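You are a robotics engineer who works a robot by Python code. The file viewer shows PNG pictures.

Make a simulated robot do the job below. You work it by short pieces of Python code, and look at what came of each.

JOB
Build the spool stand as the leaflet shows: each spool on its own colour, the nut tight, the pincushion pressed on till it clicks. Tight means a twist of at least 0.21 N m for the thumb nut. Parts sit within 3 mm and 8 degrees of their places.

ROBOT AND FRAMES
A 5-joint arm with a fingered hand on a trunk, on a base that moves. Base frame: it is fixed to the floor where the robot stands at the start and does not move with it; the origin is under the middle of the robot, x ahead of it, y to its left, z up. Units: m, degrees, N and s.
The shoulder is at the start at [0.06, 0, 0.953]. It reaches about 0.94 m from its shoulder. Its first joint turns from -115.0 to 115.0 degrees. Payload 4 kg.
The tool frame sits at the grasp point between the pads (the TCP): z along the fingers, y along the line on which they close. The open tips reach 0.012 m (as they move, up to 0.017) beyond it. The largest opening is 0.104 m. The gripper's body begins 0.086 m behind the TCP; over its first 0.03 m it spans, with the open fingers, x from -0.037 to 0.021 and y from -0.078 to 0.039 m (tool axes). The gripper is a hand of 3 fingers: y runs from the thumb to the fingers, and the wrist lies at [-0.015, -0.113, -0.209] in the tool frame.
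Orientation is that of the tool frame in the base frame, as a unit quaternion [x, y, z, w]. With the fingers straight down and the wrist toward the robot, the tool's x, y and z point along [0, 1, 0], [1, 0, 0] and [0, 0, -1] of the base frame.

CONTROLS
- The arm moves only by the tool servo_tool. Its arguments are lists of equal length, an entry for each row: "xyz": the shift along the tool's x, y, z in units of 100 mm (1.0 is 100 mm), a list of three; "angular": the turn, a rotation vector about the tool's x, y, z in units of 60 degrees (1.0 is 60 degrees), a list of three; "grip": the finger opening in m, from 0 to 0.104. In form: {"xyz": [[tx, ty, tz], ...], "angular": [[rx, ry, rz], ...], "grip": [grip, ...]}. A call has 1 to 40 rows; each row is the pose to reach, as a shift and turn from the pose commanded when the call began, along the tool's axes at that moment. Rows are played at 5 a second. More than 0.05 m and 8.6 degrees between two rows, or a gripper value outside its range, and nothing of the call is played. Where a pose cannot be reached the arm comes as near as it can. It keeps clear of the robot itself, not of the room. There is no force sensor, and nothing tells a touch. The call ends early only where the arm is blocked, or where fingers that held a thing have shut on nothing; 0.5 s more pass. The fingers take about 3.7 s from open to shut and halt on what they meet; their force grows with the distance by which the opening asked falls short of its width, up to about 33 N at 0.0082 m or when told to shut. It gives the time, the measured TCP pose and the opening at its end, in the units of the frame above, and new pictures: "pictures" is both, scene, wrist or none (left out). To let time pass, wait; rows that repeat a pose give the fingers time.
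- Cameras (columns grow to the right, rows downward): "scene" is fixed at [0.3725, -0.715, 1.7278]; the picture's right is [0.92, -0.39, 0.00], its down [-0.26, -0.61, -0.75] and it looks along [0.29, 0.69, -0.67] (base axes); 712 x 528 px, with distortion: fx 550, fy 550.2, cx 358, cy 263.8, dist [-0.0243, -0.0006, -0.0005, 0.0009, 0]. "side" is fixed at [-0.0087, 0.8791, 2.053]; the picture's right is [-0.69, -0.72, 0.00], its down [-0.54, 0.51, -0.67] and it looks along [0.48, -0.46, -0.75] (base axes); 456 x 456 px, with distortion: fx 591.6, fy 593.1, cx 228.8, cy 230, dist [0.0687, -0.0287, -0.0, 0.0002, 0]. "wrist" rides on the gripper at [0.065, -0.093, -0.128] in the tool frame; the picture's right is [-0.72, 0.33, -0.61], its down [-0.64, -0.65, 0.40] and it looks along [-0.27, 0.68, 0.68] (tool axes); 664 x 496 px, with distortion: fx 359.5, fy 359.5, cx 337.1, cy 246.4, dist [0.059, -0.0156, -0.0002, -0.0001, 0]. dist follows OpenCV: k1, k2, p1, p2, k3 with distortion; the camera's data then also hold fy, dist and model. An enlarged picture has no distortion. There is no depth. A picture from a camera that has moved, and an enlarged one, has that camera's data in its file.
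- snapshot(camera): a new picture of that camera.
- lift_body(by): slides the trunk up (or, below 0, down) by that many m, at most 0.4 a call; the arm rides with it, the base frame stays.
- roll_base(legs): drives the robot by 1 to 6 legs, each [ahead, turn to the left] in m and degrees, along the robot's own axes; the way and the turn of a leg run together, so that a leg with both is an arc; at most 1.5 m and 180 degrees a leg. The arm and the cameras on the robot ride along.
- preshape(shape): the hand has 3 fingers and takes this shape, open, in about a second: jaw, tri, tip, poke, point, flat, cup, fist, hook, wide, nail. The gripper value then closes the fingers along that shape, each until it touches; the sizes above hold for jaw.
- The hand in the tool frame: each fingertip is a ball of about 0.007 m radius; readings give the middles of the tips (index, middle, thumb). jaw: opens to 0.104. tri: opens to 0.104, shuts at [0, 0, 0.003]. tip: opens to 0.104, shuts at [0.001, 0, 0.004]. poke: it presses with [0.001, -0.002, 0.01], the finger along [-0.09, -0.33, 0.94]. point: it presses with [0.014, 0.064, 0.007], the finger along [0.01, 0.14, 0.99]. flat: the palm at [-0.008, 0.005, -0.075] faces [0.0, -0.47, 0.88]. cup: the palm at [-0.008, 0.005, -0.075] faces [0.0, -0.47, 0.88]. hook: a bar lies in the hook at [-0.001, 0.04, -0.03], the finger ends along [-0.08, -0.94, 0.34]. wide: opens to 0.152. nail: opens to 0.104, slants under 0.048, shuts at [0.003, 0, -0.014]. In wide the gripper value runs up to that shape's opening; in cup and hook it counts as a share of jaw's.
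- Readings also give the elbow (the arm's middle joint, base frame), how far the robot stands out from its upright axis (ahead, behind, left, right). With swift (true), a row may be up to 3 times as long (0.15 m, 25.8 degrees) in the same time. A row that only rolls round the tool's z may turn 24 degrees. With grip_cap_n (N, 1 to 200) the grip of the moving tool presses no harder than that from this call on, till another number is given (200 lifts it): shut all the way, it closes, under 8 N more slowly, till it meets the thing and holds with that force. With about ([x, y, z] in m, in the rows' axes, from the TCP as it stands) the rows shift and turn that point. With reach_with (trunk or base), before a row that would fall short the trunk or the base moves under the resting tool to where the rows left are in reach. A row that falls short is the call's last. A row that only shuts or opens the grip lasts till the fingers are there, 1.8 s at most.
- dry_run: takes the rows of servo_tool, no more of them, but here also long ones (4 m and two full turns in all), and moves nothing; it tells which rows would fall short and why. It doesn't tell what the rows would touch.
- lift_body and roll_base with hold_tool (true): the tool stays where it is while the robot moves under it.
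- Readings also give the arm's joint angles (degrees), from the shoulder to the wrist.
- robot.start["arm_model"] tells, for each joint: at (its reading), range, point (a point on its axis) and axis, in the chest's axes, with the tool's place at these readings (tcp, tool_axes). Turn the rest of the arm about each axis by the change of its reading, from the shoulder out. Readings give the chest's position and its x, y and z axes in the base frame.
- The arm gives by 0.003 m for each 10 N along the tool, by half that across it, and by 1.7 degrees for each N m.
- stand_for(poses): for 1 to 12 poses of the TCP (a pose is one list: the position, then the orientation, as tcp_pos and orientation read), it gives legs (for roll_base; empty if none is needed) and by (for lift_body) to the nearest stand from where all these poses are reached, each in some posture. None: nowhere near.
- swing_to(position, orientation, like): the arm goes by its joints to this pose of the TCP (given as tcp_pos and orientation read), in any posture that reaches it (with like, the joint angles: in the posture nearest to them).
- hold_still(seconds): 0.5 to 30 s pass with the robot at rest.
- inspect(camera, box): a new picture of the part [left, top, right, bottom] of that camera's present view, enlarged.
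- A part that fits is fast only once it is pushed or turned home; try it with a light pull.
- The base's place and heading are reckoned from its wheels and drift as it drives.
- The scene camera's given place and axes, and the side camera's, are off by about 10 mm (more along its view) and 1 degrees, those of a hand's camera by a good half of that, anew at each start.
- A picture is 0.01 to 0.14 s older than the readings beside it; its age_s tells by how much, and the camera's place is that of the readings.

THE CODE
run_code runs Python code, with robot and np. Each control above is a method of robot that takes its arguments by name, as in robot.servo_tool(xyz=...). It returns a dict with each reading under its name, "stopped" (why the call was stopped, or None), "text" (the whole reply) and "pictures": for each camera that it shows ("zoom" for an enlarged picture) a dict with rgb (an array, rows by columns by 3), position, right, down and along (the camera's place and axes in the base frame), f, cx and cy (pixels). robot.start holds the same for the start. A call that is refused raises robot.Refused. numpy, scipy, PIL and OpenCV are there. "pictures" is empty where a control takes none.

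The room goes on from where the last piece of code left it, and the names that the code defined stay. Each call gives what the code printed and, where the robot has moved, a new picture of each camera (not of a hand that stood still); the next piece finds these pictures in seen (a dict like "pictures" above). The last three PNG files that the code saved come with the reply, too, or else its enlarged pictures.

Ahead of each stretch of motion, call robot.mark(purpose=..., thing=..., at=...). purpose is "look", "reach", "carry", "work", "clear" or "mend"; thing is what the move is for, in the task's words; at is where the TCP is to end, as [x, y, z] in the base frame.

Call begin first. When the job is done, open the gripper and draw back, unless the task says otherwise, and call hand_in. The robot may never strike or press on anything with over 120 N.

Request:
begin()

```text
The code runs in /workdir/runs/start0.
clock: 0.0
tcp_pos: [0.2694, 0.5867, 1.2022]
orientation: [0.184, 0.983, 0.001, -0.001]
finger_gap: 0.1036
shape: jaw
fingertips: [[0.0061, 0.058, 0.003], [-0.0114, 0.0592, 0.0039], [0.0005, -0.0587, 0.0016]]
joint angles: [-68.9, 30.8, 0.0, 33.7, 0.0, 78.5, 0.1]
elbow: [0.1328, 0.1925, 1.2274]
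trunk travel left (down, up): [-0.466, 0.524]
robot x, y, heading: [-0.0035, 0.002, -0.1]
stands out: [0.317, 0.286, 0.657, 0.326]
chest position: [-0.0003, -0.0004, 0.9529]
chest axes: [[1.0, 0.0, 0.0], [0.0, 1.0, -0.0002], [0.0, 0.0002, 1.0]]
at 0 s; pictures: scene, wrist, side
```

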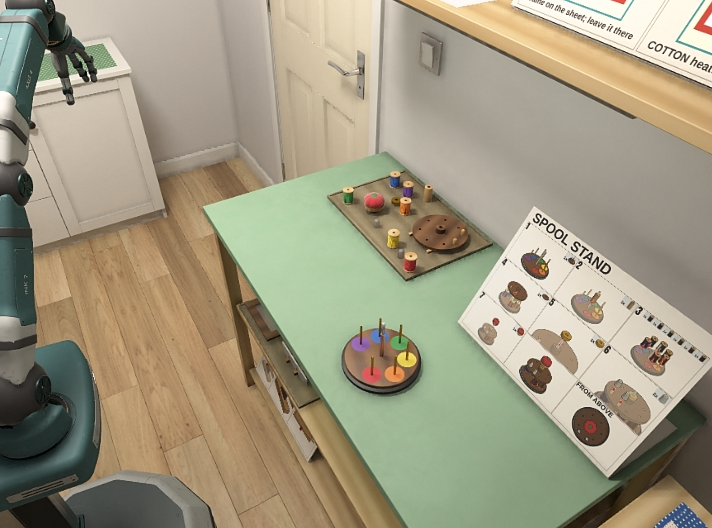

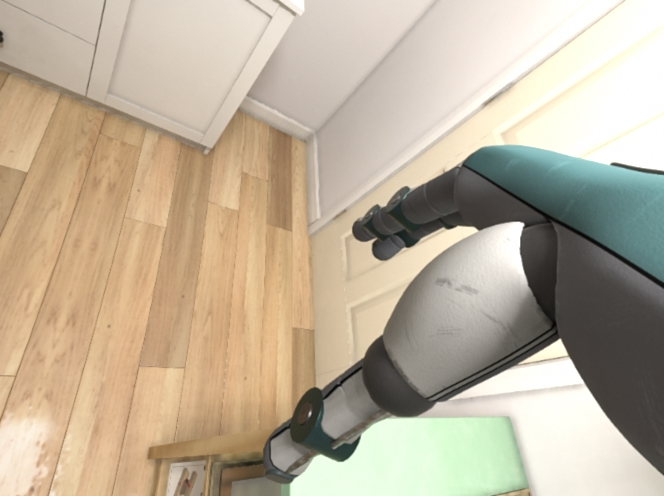

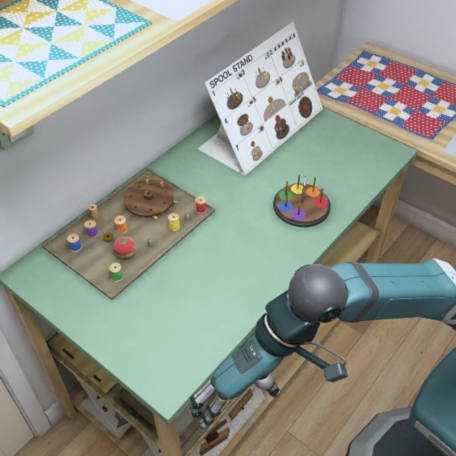

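```python
from PIL import Image
import json
print({k:(v if k!='pictures' else None) for k,v in robot.start.items()})
def save(p,name):
    Image.fromarray(p['rgb']).save(name)
r=robot.inspect(camera='scene',box=[450,195,712,480]); save(r['pictures']['zoom'],'a.png'); print(r['text'])
print({k:(v if k!='rgb' else v.shape) for k,v in r['pictures']['zoom'].items()})
r=robot.inspect(camera='scene',box=[320,160,500,290]); save(r['pictures']['zoom'],'b.png')
r=robot.inspect(camera='scene',box=[325,305,440,400]); save(r['pictures']['zoom'],'c.png')
```

```text
{'stopped': None, 'text': 'clock: 0.0\ntcp_pos: [0.2694, 0.5867, 1.2022]\norientation: [0.184, 0.983, 0.001, -0.001]\nfinger_gap: 0.1036\nshape: jaw\nfingertips: [[0.0061, 0.058, 0.003], [-0.0114, 0.0592, 0.0039], [0.0005, -0.0587, 0.0016]]\njoint angles: [-68.9, 30.8, 0.0, 33.7, 0.0, 78.5, 0.1]\nelbow: [0.1328, 0.1925, 1.2274]\ntrunk travel left (down, up): [-0.466, 0.524]\nrobot x, y, heading: [-0.0035, 0.002, -0.1]\nstands out: [0.317, 0.286, 0.657, 0.326]\nchest position: [-0.0003, -0.0004, 0.9529]\nchest axes: [[1.0, 0.0, 0.0], [0.0, 1.0, -0.0002], [0.0, 0.0002, 1.0]]', 'clock': 0.0, 'tcp_pos': [0.2694, 0.5867, 1.2022], 'orientation': [0.184, 0.983, 0.001, -0.001], 'finger_gap': 0.1036, 'shape': 'jaw', 'fingertips': [[0.0061, 0.058, 0.003], [-0.0114, 0.0592, 0.0039], [0.0005, -0.0587, 0.0016]], 'joint angles': [-68.9, 30.8, 0.0, 33.7, 0.0, 78.5, 0.1], 'elbow': [0.1328, 0.1925, 1.2274], 'trunk travel left (down, up)': [-0.466, 0.524], 'robot x, y, heading': [-0.0035, 0.002, -0.1], 'stands out': [0.317, 0.286, 0.657, 0.326], 'chest position': [-0.0003, -0.0004, 0.9529], 'chest axes': [[1.0, 0.0, 0.0], [0.0, 1.0, -0.0002], [0.0, 0.0002, 1.0]], 'pictures': None, 'arm_model': {'at': [-68.85, 30.78, 0.0, 33.72, 0.0, 78.5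, 0.08], 'range': [[-112.0, 112.0], [-18.0, 155.0], [0.0, 0.0], [2.0, 147.0], [0.0, 0.0], [-115.0, 115.0], [-172.0, 172.0]], 'point': [[0.06, -0.0002, -0.0999], [0.06, -0.0002, 0.0001], [0.0788, 0.0484, 0.0875], [0.1342, 0.1916, 0.2725], [0.1654, 0.2722, 0.3551], [0.2439, 0.4751, 0.459], [0.2591, 0.5144, 0.4031]], 'axis': [[0.0, 0.0002, -1.0], [-0.9327, 0.3608, 0.0001], [0.0, 0.0, 0.0], [-0.9327, 0.3608, 0.0001], [0.0, 0.0, 0.0], [-0.9327, 0.3608, 0.0001], [0.2171, 0.5615, -0.7985]], 'slides': [False, False, False, False, False, False, False], 'tcp': [0.2707, 0.5865, 0.2498], 'tool_axes': [[-0.9323, 0.3618, 0.0009], [0.3618, 0.9323, 0.0002], [-0.0008, 0.0005, -1.0]]}}
1.82 times; it has an f, cx and cy of its own
{'position': array([ 0.3725, -0.715 ,  1.7278]), 'right': array([ 0.9206, -0.3904,  0.    ]), 'down': array([-0.26  , -0.6132, -0.7459]), 'along': array([ 0.2912,  0.6867, -0.6661]), 'f': 1002.3, 'cx': 42.4, 'cy': 126.3, 'age_s': 0.097, 'rgb': (526, 712, 3)}
at 0 s; pictures: a.png, b.png, c.png
```

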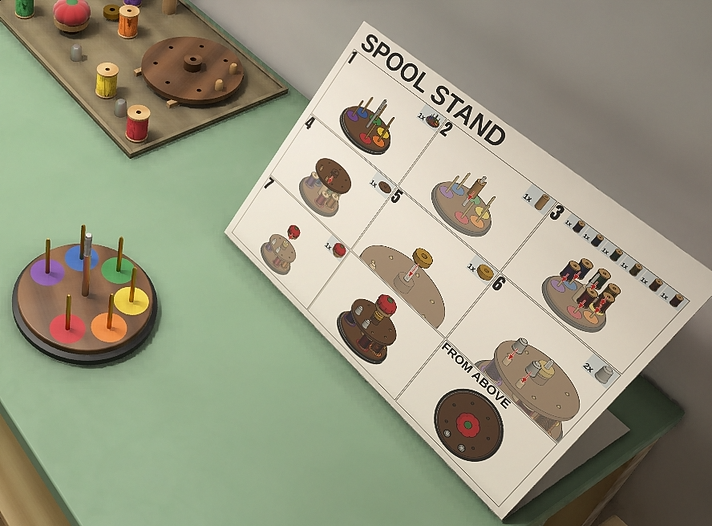

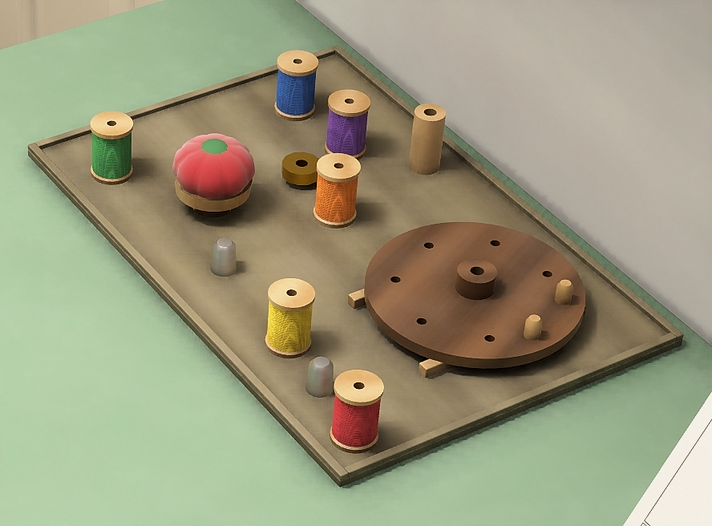

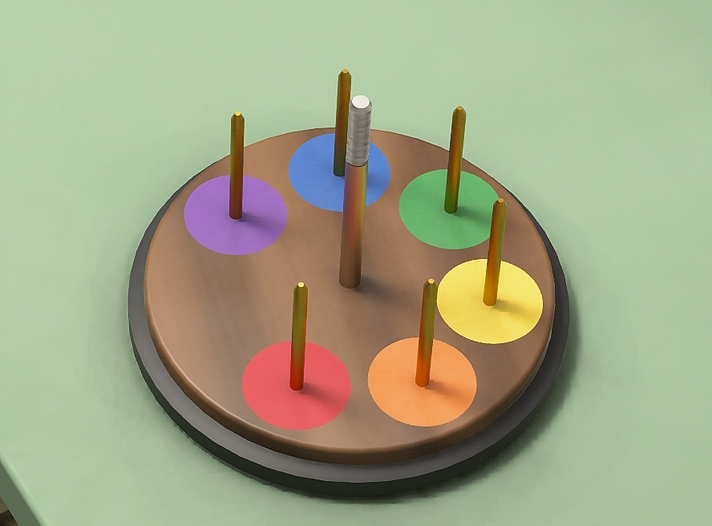

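```python
def zoom(cam,box,name=None):
    r=robot.inspect(camera=cam,box=[int(round(b)) for b in box]); p=r['pictures']['zoom']
    if name: save(p,name)
    return p
zoom('scene',[505,225,625,320],'a.png')
zoom('scene',[600,290,712,385],'b.png')
zoom('scene',[470,265,590,355],'c.png')
```

```text
at 0 s; pictures: a.png, b.png, c.png
```

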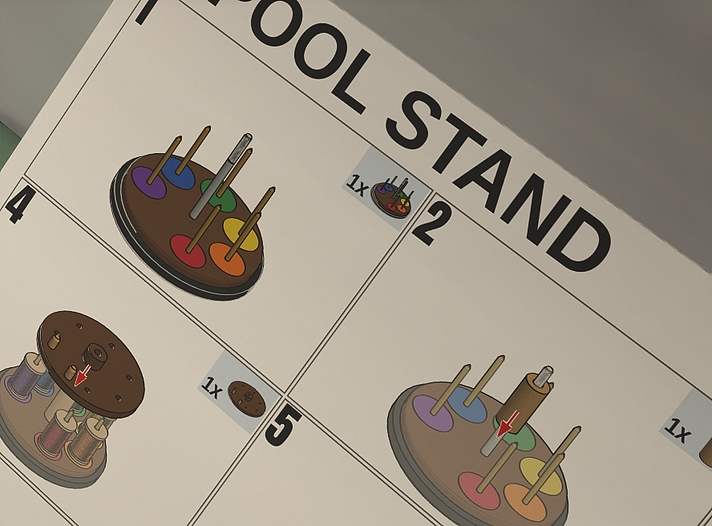

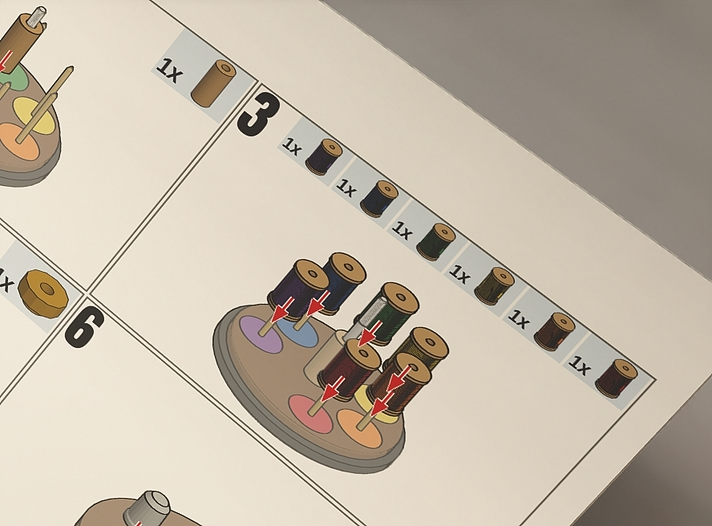

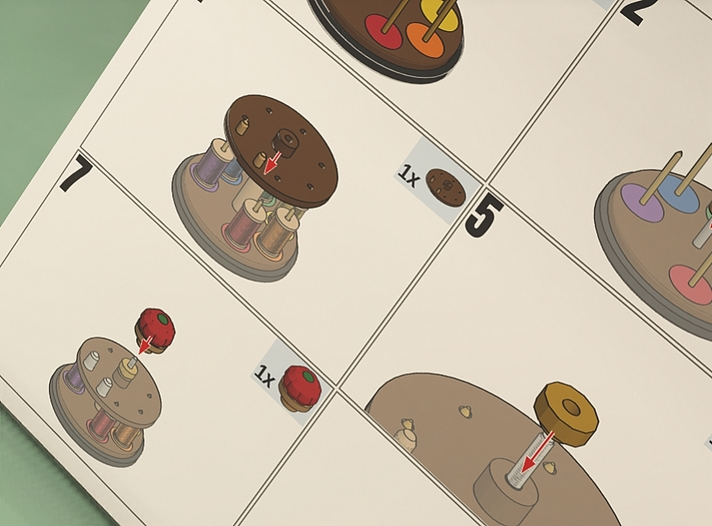

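```python
zoom('scene',[580,355,680,435],'a.png')
zoom('scene',[490,335,590,410],'b.png')
zoom('scene',[545,385,645,460],'c.png')
```

```text
at 0 s; pictures: a.png, b.png, c.png
```

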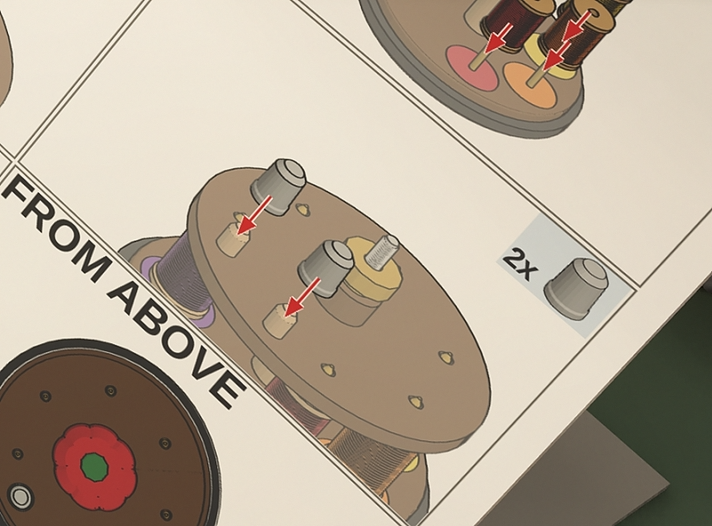

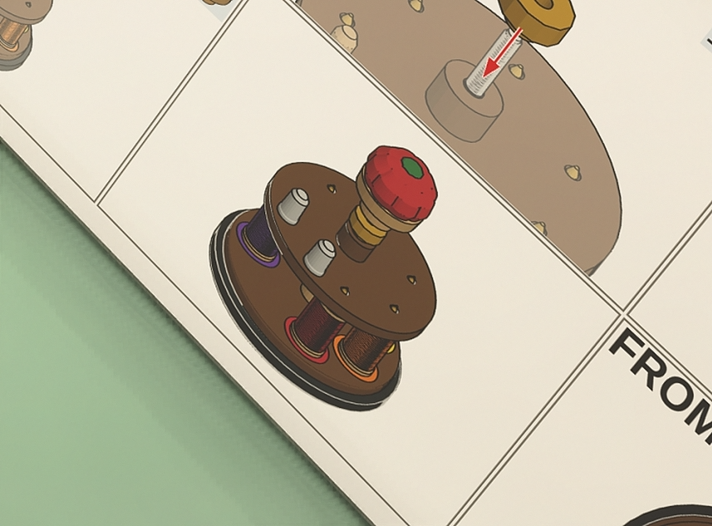

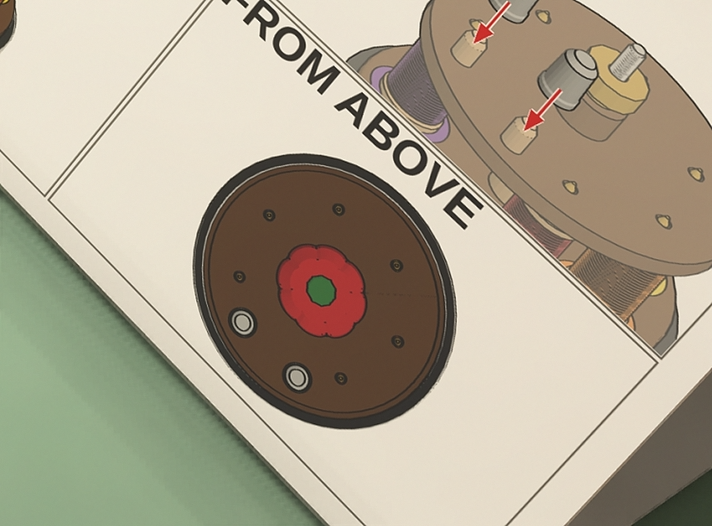

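```python
Z={}
Z['side_base']=zoom('side',[264,160,340,236],'a.png')
Z['side_plate']=zoom('side',[112,160,188,236],'b.png')
Z['side_parts']=zoom('side',[62,198,148,284],'c.png')
for k,p in Z.items(): print(k,{a:(v if a!='rgb' else v.shape) for a,v in p.items()})
for k,p in robot.start['pictures'].items(): print(k,{a:(v if a!='rgb' else v.shape) for a,v in p.items()})
```

```text
side_base {'position': array([-0.0087,  0.8791,  2.053 ]), 'right': array([-0.6899, -0.7239,  0.    ]), 'down': array([-0.5394,  0.5141, -0.6669]), 'along': array([ 0.4828, -0.4601, -0.7451]), 'f': 3557.8, 'cx': -211.4, 'cy': 419.6, 'age_s': 0.082, 'rgb': (456, 456, 3)}
side_plate {'position': array([-0.0087,  0.8791,  2.053 ]), 'right': array([-0.6899, -0.7239,  0.    ]), 'down': array([-0.5394,  0.5141, -0.6669]), 'along': array([ 0.4828, -0.4601, -0.7451]), 'f': 3561.6, 'cx': 701.3, 'cy': 419.9, 'age_s': 0.082, 'rgb': (456, 456, 3)}
side_parts {'position': array([-0.0087,  0.8791,  2.053 ]), 'right': array([-0.6899, -0.7239,  0.    ]), 'down': array([-0.5394,  0.5141, -0.6669]), 'along': array([ 0.4828, -0.4601, -0.7451]), 'f': 3150.3, 'cx': 884.5, 'cy': 169.5, 'age_s': 0.082, 'rgb': (456, 456, 3)}
scene {'position': array([ 0.3725, -0.715 ,  1.7278]), 'right': array([ 0.9206, -0.3904,  0.    ]), 'down': array([-0.26  , -0.6132, -0.7459]), 'along': array([ 0.2912,  0.6867, -0.6661]), 'f': 550.0, 'cx': 358.0, 'cy': 263.8, 'fy': 550.2, 'dist': array([-0.0243, -0.0006, -0.0005,  0.0009,  0.    ]), 'model': 'radial', 'age_s': 0.097, 'rgb': (528, 712, 3)}
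wrist {'position': array([0.1769, 0.5259, 1.333 ]), 'right': array([0.7884, 0.0447, 0.6135]), 'down': array([ 0.3622, -0.8399, -0.4041]), 'along': array([ 0.4972,  0.5409, -0.6783]), 'f': 359.5, 'cx': 337.1, 'cy': 246.4, 'fy': 359.5, 'dist': array([ 0.059 , -0.0156, -0.0002, -0.0001,  0.    ]), 'model': 'radial', 'age_s': 0.042, 'rgb': (496, 664, 3)}
side {'position': array([-0.0087,  0.8791,  2.053 ]), 'right': array([-0.6899, -0.7239,  0.    ]), 'down': array([-0.5394,  0.5141, -0.6669]), 'along': array([ 0.4828, -0.4601, -0.7451]), 'f': 591.6, 'cx': 228.8, 'cy': 230.0, 'fy': 593.1, 'dist': array([ 0.0687, -0.0287, -0.    ,  0.0002,  0.    ]), 'model': 'radial', 'age_s': 0.082, 'rgb': (456, 456, 3)}
at 0 s; pictures: a.png, b.png, c.png
```

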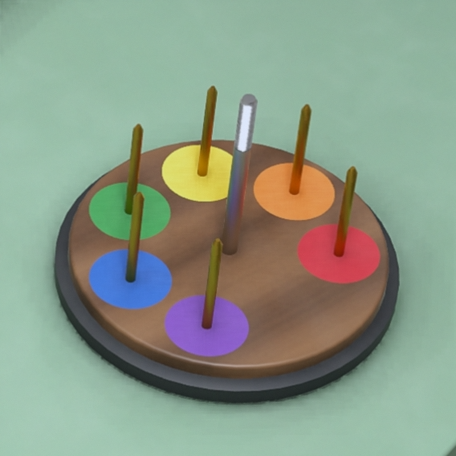

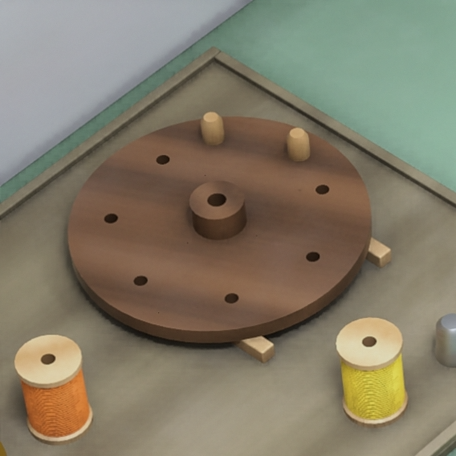

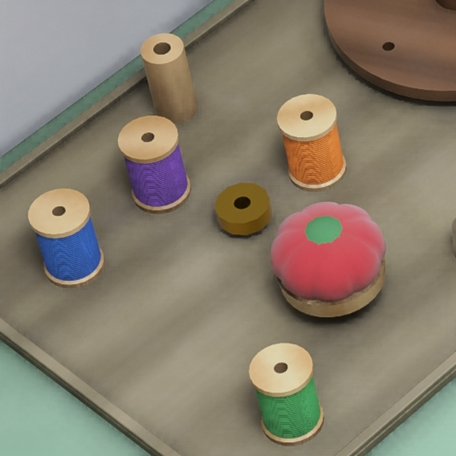

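```python
Z['scene_base']=zoom('scene',[325,305,440,400])
Z['scene_plate']=zoom('scene',[372,200,490,288],'a.png')
Z['scene_parts']=zoom('scene',[330,158,448,246],'b.png')
Z['side_parts2']=zoom('side',[140,182,216,258],'c.png')
for k,p in Z.items(): print(k,{a:p[a] for a in('f','cx','cy')})
import pickle; pickle.dump(Z,open('Z.pkl','wb'))
```

```text
side_base {'f': 3557.8, 'cx': -211.4, 'cy': 419.6}
side_plate {'f': 3561.6, 'cx': 701.3, 'cy': 419.9}
side_parts {'f': 3150.3, 'cx': 884.5, 'cy': 169.5}
scene_base {'f': 3037.5, 'cx': 220.4, 'cy': -227.7}
scene_plate {'f': 3285.9, 'cx': -80.6, 'cy': 381.1}
scene_parts {'f': 3285.9, 'cx': 170.8, 'cy': 632.2}
side_parts2 {'f': 3554.1, 'cx': 532.7, 'cy': 287.8}
at 0 s; pictures: a.png, b.png, c.png
```

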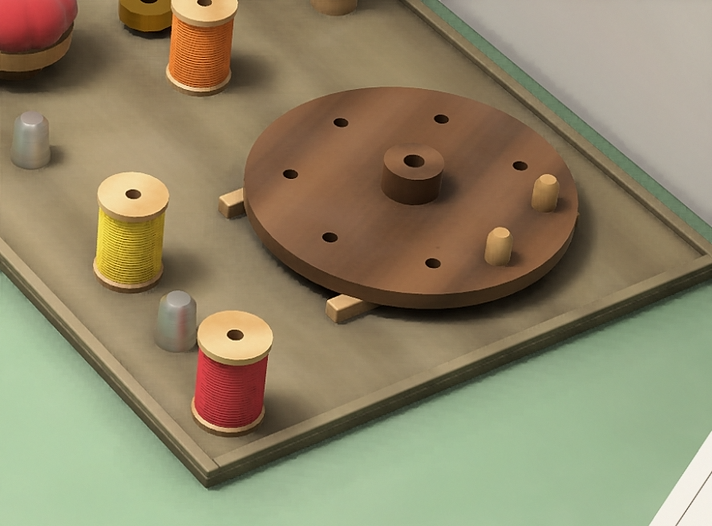

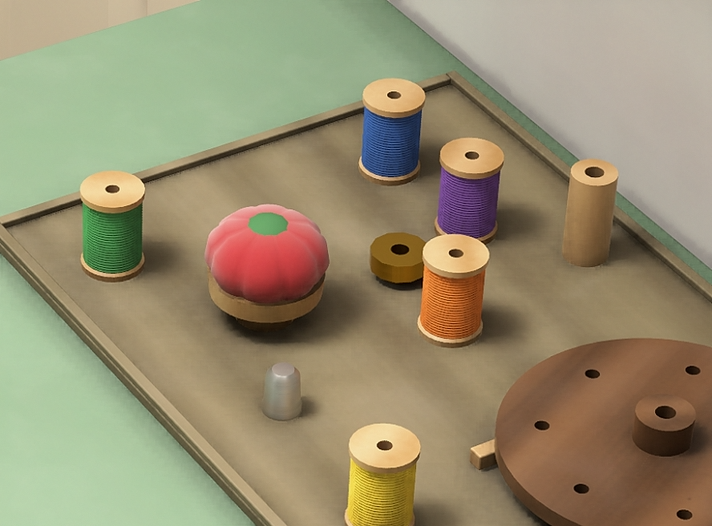

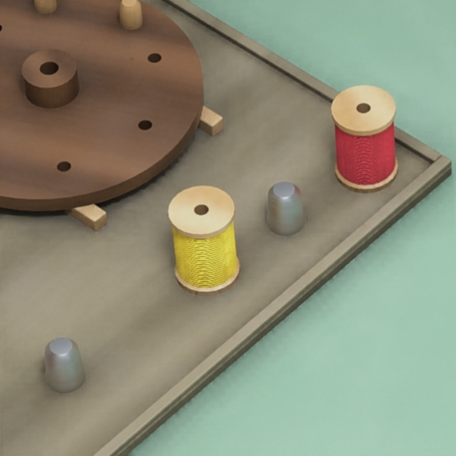

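```python
import cv2
from scipy.optimize import least_squares
from scipy.spatial.transform import Rotation as Rot
from scipy import ndimage as ndi
np.set_printoptions(precision=4,suppress=True,linewidth=160)
def dark(p,uv,r=15):
    g=p['rgb'].astype(float)[...,0]; u,v=int(uv[0]),int(uv[1])
    w=g[v-r:v+r+1,u-r:u+r+1]
    lo=np.median(w[r-2:r+3,r-2:r+3]); 
    yy,xx=np.mgrid[-r:r+1,-r:r+1]
    ring=(np.hypot(xx,yy*1.3)>r-3)&(np.hypot(xx,yy*1.3)<r)
    hi=np.median(w[ring])
    m=w<(lo*0.4+hi*0.6); l,n=ndi.label(m); m=l==l[r,r]
    return np.array([u+xx[m].mean(),v+yy[m].mean()]),m.sum(),4*xx[m].std()
obs={}
def add(n,k,uv,ref=False):
    if ref:
        q,a,w=dark(Z[k],uv); print(n,k,uv,q.round(1),a,round(w,1)); uv=q
    obs.setdefault(n,[]).append((k,np.array(uv,float)))
for n,k,uv in [('green','scene_parts',(112,189)),('blue','scene_parts',(394,95)),('purple','scene_parts',(471,155)),('orange','scene_parts',(456,253)),('yellow','scene_plate',(133,194)),('red','scene_plate',(235,335)),('sleeve','scene_parts',(594,172)),('nut','scene_parts',(399,249)),
 ('green','side_parts',(281,368)),('blue','side_parts',(59,211)),('purple','side_parts',(148,137)),('orange','side_parts',(307,116)),('yellow','side_parts2',(201,210)),('red','side_parts2',(363,108)),('sleeve','side_parts',(162,48)),('nut','side_parts',(242,203)),
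 ('hub','scene_plate',(414,161)),('h0','scene_plate',(520,166)),('h1','scene_plate',(441,119)),('h2','scene_plate',(341,122)),('h3','scene_plate',(290,174)),('h4','scene_plate',(330,237)),('h5','scene_plate',(433,263)),
 ('hub','side_plate',(217,200)),('h0','side_plate',(163,160)),('h1','side_plate',(111,218)),('h2','side_plate',(140,281)),('h3','side_plate',(231,298)),('h4','side_plate',(313,257)),('h5','side_plate',(322,189))]:
    add(n,k,uv,True)
for n,a,b in [('tip_purple',(237.5,114),(218,240)),('tip_blue',(345,70),(138,193)),('tip_green',(459.5,108),(138,125)),('tip_yellow',(501,200),(212,87)),('tip_orange',(431,281),(307,105)),('tip_red',(301,284),(352.5,167)),('post',(361,101),(248.5,99)),
  ('ft_purple',(236,214.5),(207,325)),('ft_blue',(340,171.5),(130.5,278)),('ft_green',(451,209),(130,210.5)),('ft_yellow',(490,301),(203,172.5)),('ft_orange',(422.5,381),(294,190.5)),('ft_red',(296.5,385),(339,253))]:
    add(n,'scene_base',a); add(n,'side_base',b)
add('th1','scene_plate',(32,118)); add('th1','side_parts2',(61,346))
add('th2','scene_plate',(178,298)); add('th2','side_parts2',(285,190))
add('peg0','scene_plate',(547,178.5)); add('peg0','side_plate',(211,117))
add('peg5','scene_plate',(500.5,231.5)); add('peg5','side_plate',(297.5,133))
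add('cush','scene_parts',(268,222)); add('cush','side_parts',(324,229))
add('trayc','scene_plate',(208,488)); add('trayc','side_parts2',(451,171))
def camR(p): 
    M=np.array([p['right'],p['down'],p['along']]).T
    U,_,V=np.linalg.svd(M); return U@V
def ray(p,uv):
    d=camR(p)@np.array([(uv[0]-p['cx'])/p['f'],(uv[1]-p['cy'])/p['f'],1]); return np.array(p['position']),d/np.linalg.norm(d)
def tri(rays):
    A=0;b=0
    for o,d in rays:
        P=np.eye(3)-np.outer(d,d);A=A+P;b=b+P@o
    x=np.linalg.solve(A,b); return x,[np.linalg.norm(np.cross(x-o,d)) for o,d in rays]
P0={}
for n,l in obs.items():
    x,e=tri([ray(Z[k],uv) for k,uv in l]); P0[n]=x; print(n,x,np.round(e,4))
```

```text
green scene_parts (112, 189) [112.  188.6] 94 14.5
blue scene_parts (394, 95) [393.7  94.6] 86 13.8
purple scene_parts (471, 155) [471.5 155.2] 89 14.4
orange scene_parts (456, 253) [455.5 252.9] 102 14.5
yellow scene_plate (133, 194) [132.8 193.7] 123 15.8
red scene_plate (235, 335) [234.8 334.5] 142 17.2
sleeve scene_parts (594, 172) [593.9 171.7] 167 19.5
nut scene_parts (399, 249) [399.5 249. ] 157 18.3
green side_parts (281, 368) [280.5 367.4] 121 14.4
blue side_parts (59, 211) [ 58.4 210.6] 109 13.8
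purple side_parts (148, 137) [147.2 136.8] 99 13.2
orange side_parts (307, 116) [306.1 115.1] 99 13.4
yellow side_parts2 (201, 210) [200.9 209.5] 123 15.1
red side_parts2 (363, 108) [363.  107.7] 118 14.9
sleeve side_parts (162, 48) [161.5  48.2] 172 18.0
nut side_parts (242, 203) [241.8 202.4] 164 17.0
hub scene_plate (414, 161) [413.6 160.8] 214 20.7
h0 scene_plate (520, 166) [519.7 165.4] 113 15.1
h1 scene_plate (441, 119) [441.  118.7] 105 15.0
h2 scene_plate (341, 122) [340.3 122.1] 108 15.0
h3 scene_plate (290, 174) [289.9 173.6] 114 15.0
h4 scene_plate (330, 237) [329.5 236.9] 122 15.6
h5 scene_plate (433, 263) [432.4 262.8] 123 15.8
hub side_plate (217, 200) [216.7 199.4] 210 19.7
h0 side_plate (163, 160) [162.5 159.4] 103 13.8
h1 side_plate (111, 218) [110.5 218. ] 106 14.4
h2 side_plate (140, 281) [140.2 280.4] 113 14.1
h3 side_plate (231, 298) [231.2 298.1] 119 14.5
h4 side_plate (313, 257) [312.6 256.3] 113 14.3
h5 side_plate (322, 189) [322.1 189.1] 101 13.5
green [0.8442 0.4509 0.8842] [0.0083 0.0083]
blue [0.9973 0.4721 0.8847] [0.0088 0.0088]
purple [1.0084 0.4122 0.8843] [0.0089 0.0089]
orange [0.9664 0.3453 0.8838] [0.0085 0.0085]
yellow [0.877  0.234  0.8831] [0.0078 0.0078]
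red [0.8753 0.1382 0.8827] [0.0076 0.0076]
sleeve [1.051  0.3732 0.8882] [0.0089 0.0089]
nut [0.963  0.3922 0.8566] [0.0087 0.0087]
hub [1.0042 0.2211 0.8717] [0.0084 0.0084]
h0 [1.055  0.2156 0.858 ] [0.0087 0.0087]
h1 [1.0403 0.2578 0.8581] [0.0087 0.0087]
h2 [0.9982 0.2727 0.8581] [0.0085 0.0085]
h3 [0.9607 0.2489 0.8578] [0.0083 0.0083]
h4 [0.9558 0.2042 0.8577] [0.0082 0.0082]
h5 [0.9873 0.1726 0.8577] [0.0082 0.0082]
tip_purple [ 0.67   -0.0409  0.91  ] [0.006 0.006]
tip_blue [ 0.7148 -0.0365  0.9102] [0.0062 0.0062]
tip_green [ 0.7452 -0.0694  0.9103] [0.0063 0.0063]
tip_yellow [ 0.7392 -0.1139  0.9102] [0.0061 0.0061]
tip_orange [ 0.7005 -0.1369  0.9104] [0.0058 0.0058]
tip_red [ 0.6591 -0.1208  0.9103] [0.0057 0.0057]
post [ 0.6967 -0.0852  0.9503] [0.0055 0.0055]
ft_purple [ 0.6699 -0.0408  0.8543] [0.0061 0.0061]
ft_blue [ 0.7143 -0.037   0.8547] [0.0063 0.0063]
ft_green [ 0.7449 -0.0697  0.8546] [0.0064 0.0064]
ft_yellow [ 0.7385 -0.1141  0.8547] [0.0061 0.0061]
ft_orange [ 0.7003 -0.1367  0.8547] [0.006 0.006]
ft_red [ 0.6586 -0.1208  0.8543] [0.0058 0.0058]
th1 [0.8713 0.321  0.8634] [0.0079 0.0079]
th2 [0.8755 0.187  0.8632] [0.0074 0.0074]
peg0 [1.05   0.1884 0.8719] [0.0084 0.0084]
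peg5 [1.0134 0.1651 0.8717] [0.008 0.008]
cush [0.8933 0.3878 0.8923] [0.0078 0.0078]
trayc [0.8507 0.1064 0.8362] [0.0077 0.0077]
at 0 s; pictures: none, as the robot has not moved
```

```python
CAL={'scene':np.zeros(6),'side':np.zeros(6),'wrist':np.zeros(6)}
def camname(k): return k.split('_')[0]
def campose(p,cam,cal=None):
    c=(cal or CAL)[cam]; R=camR(p)
    return np.array(p['position'])+R@c[:3], R@Rot.from_rotvec(c[3:]).as_matrix()
def proj(p,cam,X,cal=None):
    o,R=campose(p,cam,cal); q=(np.asarray(X)-o)@R
    x=q[...,0]/q[...,2]; y=q[...,1]/q[...,2]
    if 'dist' in p:
        k1,k2,p1,p2,k3=p['dist']; r2=x*x+y*y; s=1+k1*r2+k2*r2*r2
        x,y=x*s+2*p1*x*y+p2*(r2+2*x*x),y*s+p1*(r2+2*y*y)+2*p2*x*y
    return np.stack([p['f']*x+p['cx'],p.get('fy',p['f'])*y+p['cy']],-1)
def cray(p,cam,uv):
    o,R=campose(p,cam)
    if 'dist' in p:
        K=np.array([[p['f'],0,p['cx']],[0,p['fy'],p['cy']],[0,0,1]])
        x,y=cv2.undistortPoints(np.array([[uv]],float),K,p['dist'])[0,0]
    else: x,y=(uv[0]-p['cx'])/p['f'],(uv[1]-p['cy'])/p['f']
    d=R@np.array([x,y,1]); return o,d/np.linalg.norm(d)
def onz(p,cam,uv,z):
    o,d=cray(p,cam,uv); return o+d*(z-o[2])/d[2]
cols=['purple','blue','green','yellow','orange','red']
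names=list(obs)
def struct(P):
    r=[]
    for g in (cols,['h%d'%i for i in range(6)],['tip_'+c for c in cols],['ft_'+c for c in cols],['th1','th2']):
        z=np.array([P[n][2] for n in g]); r+=list((z-z.mean())/0.00005)
    for c in cols: r+=list((P['tip_'+c]-P['ft_'+c])[:2]/0.0001)
    return r
def res(x):
    cal={'scene':x[:6],'side':x[6:12]}; P=dict(zip(names,x[12:].reshape(-1,3))); r=[]
    for n,l in obs.items():
        s=0.3 if (n in cols or n[0]=='h' or n in('sleeve','nut')) else 1.0
        if n in('cush','trayc'): s=3
        for k,uv in l: r+=list((proj(Z[k],camname(k),P[n],cal)-uv)/s)
    for c in cal.values(): r+=list(c[:3]/np.array([.006,.006,.01]))+list(c[3:]/np.radians(.6))
    return np.array(r+struct(P))
s=least_squares(res,np.r_[np.zeros(12),np.concatenate([P0[n] for n in names])],x_scale=0.001)
CAL['scene'],CAL['side']=s.x[:6],s.x[6:12]; P=dict(zip(names,s.x[12:].reshape(-1,3)))
print(s.cost,CAL)
for n in names: print(n,P[n])
for c in cols:
    d=P['tip_'+c]-P['post']; print(c,np.hypot(*d[:2]).round(4),np.degrees(np.arctan2(d[1],d[0])).round(1))
for c in ['h%d'%i for i in range(6)]+['peg0','peg5']:
    d=P[c]-P['hub']; print(c,np.hypot(*d[:2]).round(4),np.degrees(np.arctan2(d[1],d[0])).round(1))
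S=robot.start['pictures']
zt=P['trayc'][2]
for uv in [(203,207),(386,152),(405,527),(706,417)]: print('table',onz(S['scene'],'scene',uv,zt))
for uv in [(169,421),(416,151),(0,275)]: print('table',onz(S['side'],'side',uv,zt))
for a,b in [((534,207),(205,83)),((458,322),(243,174)),((609,477),(323,108))]: print('leaf',tri([cray(S['scene'],'scene',a),cray(S['side'],'side',b)]))
Z['scene_hand0']=zoom('scene',[20,25,138,113],'a.png')
Z['side_hand0']=zoom('side',[180,345,290,455],'b.png')
```

```text
7.785152651546105 {'scene': array([ 0.0002, -0.0005, -0.0012, -0.0016,  0.0122, -0.0041]), 'side': array([ 0.0001,  0.0006,  0.001 , -0.004 , -0.0018, -0.0056]), 'wrist': array([0., 0., 0., 0., 0., 0.])}
green [0.8575 0.4525 0.8704]
blue [1.013  0.4744 0.8704]
purple [1.0239 0.414  0.8704]
orange [0.981  0.3465 0.8704]
yellow [0.8902 0.2343 0.8704]
red [0.8883 0.1379 0.8704]
sleeve [1.067  0.3748 0.8744]
nut [0.978  0.3938 0.8424]
hub [1.0192 0.2216 0.8584]
h0 [1.071  0.216  0.8444]
h1 [1.0561 0.2585 0.8444]
h2 [1.0134 0.2734 0.8444]
h3 [0.9752 0.2494 0.8444]
h4 [0.9703 0.2045 0.8444]
h5 [1.0021 0.1726 0.8444]
tip_purple [ 0.6801 -0.0421  0.8992]
tip_blue [ 0.7253 -0.0379  0.8992]
tip_green [ 0.7561 -0.0709  0.8992]
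tip_yellow [ 0.7499 -0.1156  0.8992]
tip_orange [ 0.711  -0.1385  0.8992]
tip_red [ 0.6689 -0.1224  0.8993]
post [ 0.7068 -0.0864  0.9399]
ft_purple [ 0.6801 -0.0421  0.8426]
ft_blue [ 0.7253 -0.038   0.8426]
ft_green [ 0.7561 -0.0709  0.8426]
ft_yellow [ 0.7498 -0.1156  0.8426]
ft_orange [ 0.711  -0.1385  0.8426]
ft_red [ 0.6689 -0.1224  0.8426]
th1 [0.8847 0.3218 0.8502]
th2 [0.8888 0.1871 0.8502]
peg0 [1.0657 0.1886 0.8586]
peg5 [1.0285 0.1651 0.8587]
cush [0.907  0.3892 0.879 ]
trayc [0.8636 0.1059 0.8232]
purple 0.0517 121.1
blue 0.0518 69.1
green 0.0516 17.4
yellow 0.052 -34.2
orange 0.0523 -85.4
red 0.0523 -136.4
h0 0.052 -6.1
h1 0.0522 45.1
h2 0.0522 96.4
h3 0.0521 147.7
h4 0.0519 -160.8
h5 0.0519 -109.3
peg0 0.057 -35.3
peg5 0.0572 -80.7
table [0.478  0.5923 0.8232]
table [1.0774 0.6664 0.8232]
table [ 0.5997 -0.4059  0.8232]
table [ 1.2228 -0.4511  0.8232]
table [0.473  0.5973 0.8232]
table [ 0.6222 -0.5241  0.8232]
table [1.074  0.6642 0.8232]
leaf (array([ 1.0565, -0.0376,  1.0853]), [np.float64(0.0003592855414228309), np.float64(0.00035928554142288313)])
leaf (array([ 0.912 , -0.0546,  0.8264]), [np.float64(0.003062171156674235), np.float64(0.0030621711566744692)])
leaf (array([ 0.9597, -0.4728,  0.831 ]), [np.float64(0.0003807435485636181), np.float64(0.0003807435485630647)])
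at 0 s; pictures: a.png, b.png
```

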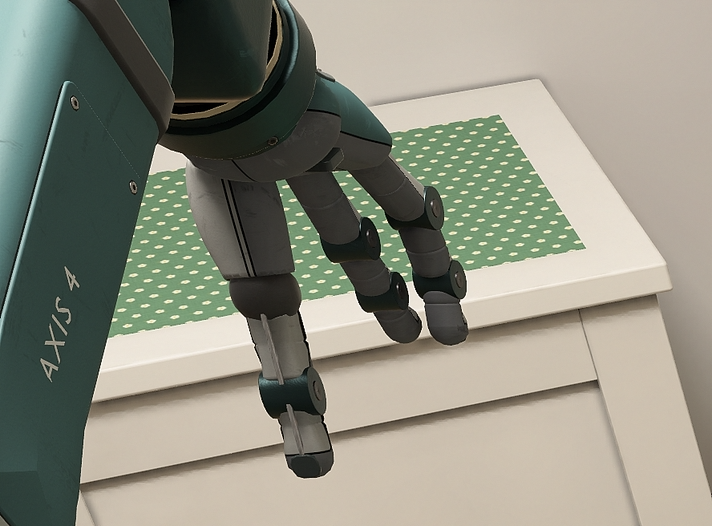

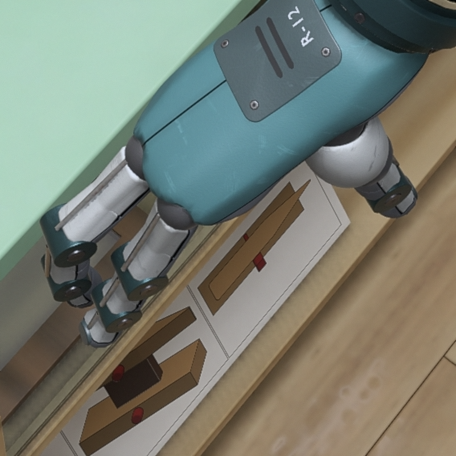

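```python
def pose(r): return np.array(r['tcp_pos']),Rot.from_quat(r['orientation']).as_matrix()
def tips(r):
    p,R=pose(r); return p+np.array(r['fingertips'])@R.T
def overlay(p,cam,pts,name,rad=0.007,scale=1,lines=()):
    im=np.ascontiguousarray(p['rgb']).copy()
    if scale!=1: im=cv2.resize(im,None,fx=scale,fy=scale,interpolation=cv2.INTER_CUBIC)
    o,R=campose(p,cam)
    f=lambda uv: tuple(int(round(((a+.5)*scale-.5)*16)) for a in uv)
    for X in pts:
        uv=proj(p,cam,X); rr=rad*p['f']/((X-o)@R)[2]*scale
        cv2.circle(im,f(uv),int(rr*16),(255,0,0),1,cv2.LINE_AA,4)
    for L in lines:
        cv2.polylines(im,[np.array([f(u) for u in proj(p,cam,np.array(L))],np.int32)],False,(0,255,255),1,cv2.LINE_AA,4)
    if name: Image.fromarray(im).save(name)
    return im
T0=tips(robot.start)
overlay(Z['scene_hand0'],'scene',T0,'a.png'); overlay(Z['side_hand0'],'side',T0,'b.png',scale=2); overlay(S['wrist'],'wrist',T0,'c.png',scale=2)
print(proj(Z['scene_hand0'],'scene',T0),proj(Z['side_hand0'],'side',T0))
AM=robot.start['arm_model']
def fk_chest(q):
    p=np.array(AM['tcp']);R=np.array(AM['tool_axes']).T
    for i in (6,5,3,1,0):
        a=np.array(AM['axis'][i]);a/=np.linalg.norm(a);o=np.array(AM['point'][i])
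        M=Rot.from_rotvec(a*np.radians(q[i]-AM['at'][i])).as_matrix(); p=o+M@(p-o);R=M@R
    return p,R
R0=np.array(AM['tool_axes']).T
print('roll axis tool',R0.T@AM['axis'][6],'pt',R0.T@(np.array(AM['point'][6])-AM['tcp']),R0.T@(np.array(AM['point'][5])-AM['tcp']))
pts=np.array(AM['point']);print(np.linalg.norm(pts[3]-pts[1]),np.linalg.norm(pts[5]-pts[3]))
```

```text
[[402.3445 335.8699]
 [449.4761 336.6939]
 [309.9524 466.3581]] [[114.4672 319.48  ]
 [ 94.456  279.0336]
 [401.407  191.9426]]
roll axis tool [0.     0.6019 0.7986] pt [-0.0151 -0.0714 -0.1533] [-0.0151 -0.1135 -0.2092]
0.34131311138015197 0.3566350936181127
at 0 s; pictures: a.png, b.png, c.png
```

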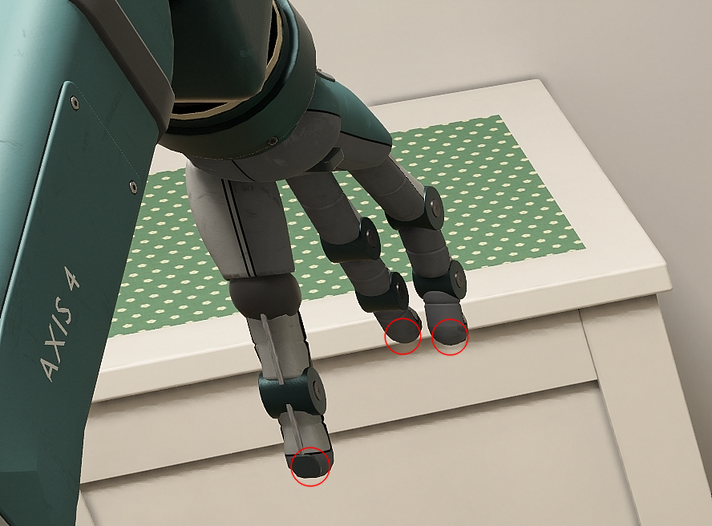

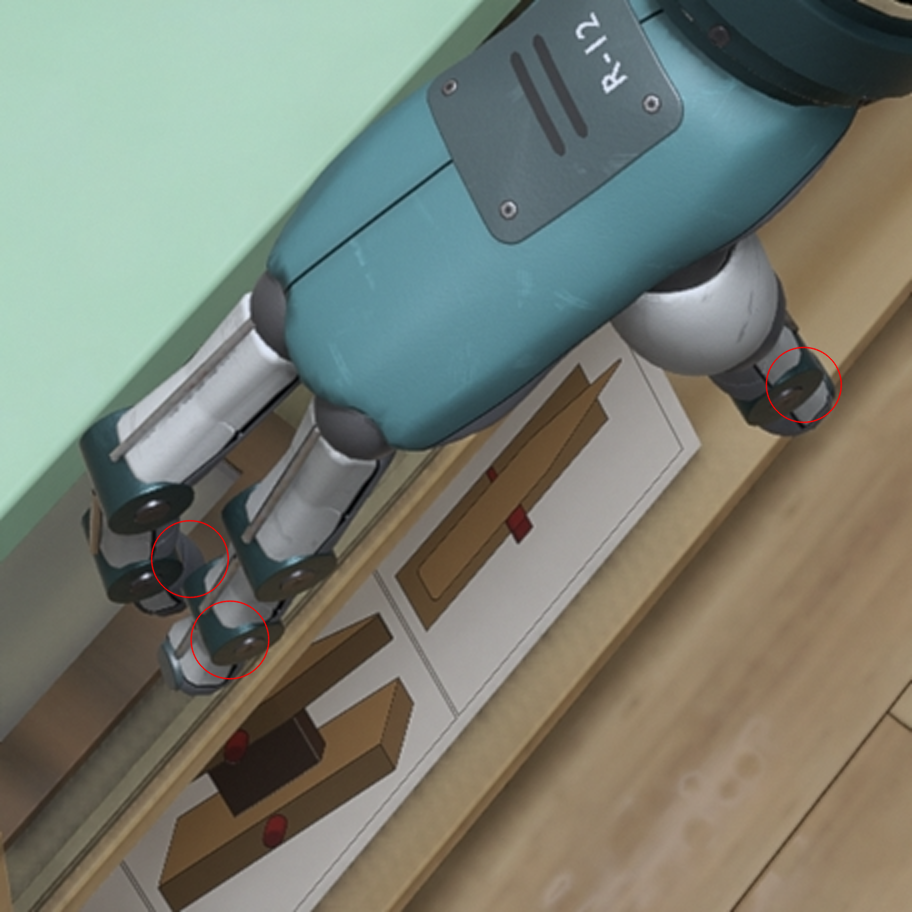

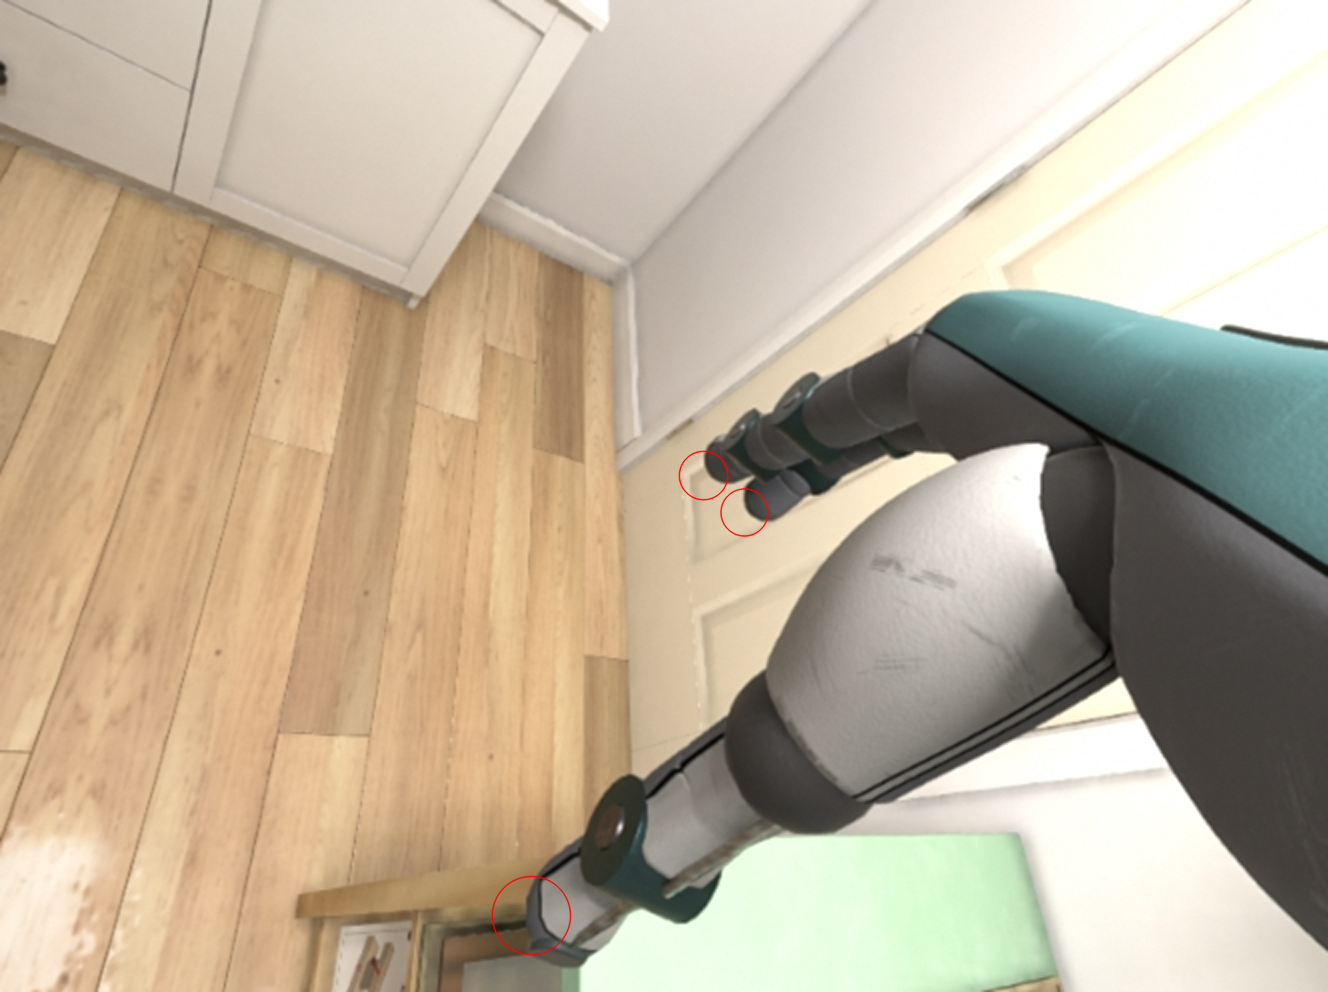

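```python
def Rdown(h):
    c,s=np.cos(np.radians(h)),np.sin(np.radians(h))
    return np.array([[-s,c,0],[c,s,0],[0,0,-1]]).T
def head(sh,X):
    d=np.array(X[:2])-sh; return np.degrees(np.arctan2(d[1],d[0])-np.arcsin(0.0151/np.hypot(*d)))
def PQ(X,R): return [float(a) for a in X]+[float(a) for a in Rot.from_matrix(R).as_quat()]
for h in (0,7.5,15):
    print(h,robot.stand_for(poses=[PQ(P['sleeve'],Rdown(h))])['text'])
for sh in ([0.27,0.27],[0.29,0.25],[0.32,0.25],[0.36,0.25]):
    print(sh,robot.stand_for(poses=[PQ(P[n],Rdown(head(np.array(sh),P[n]))) for n in ('sleeve','blue','post')])['text'])
zoom('scene',[0,320,280,528],'a.png'); zoom('side',[296,296,456,456],'b.png'); zoom('scene',[190,260,460,528],'c.png')
```

```text
0 legs: None
by: None
7.5 legs: None
by: None
15 legs: None
by: None
[0.27, 0.27] legs: None
by: None
[0.29, 0.25] legs: None
by: None
[0.32, 0.25] legs: None
by: None
[0.36, 0.25] legs: None
by: None
at 0 s; pictures: scene, wrist, side, a.png, b.png, c.png
```

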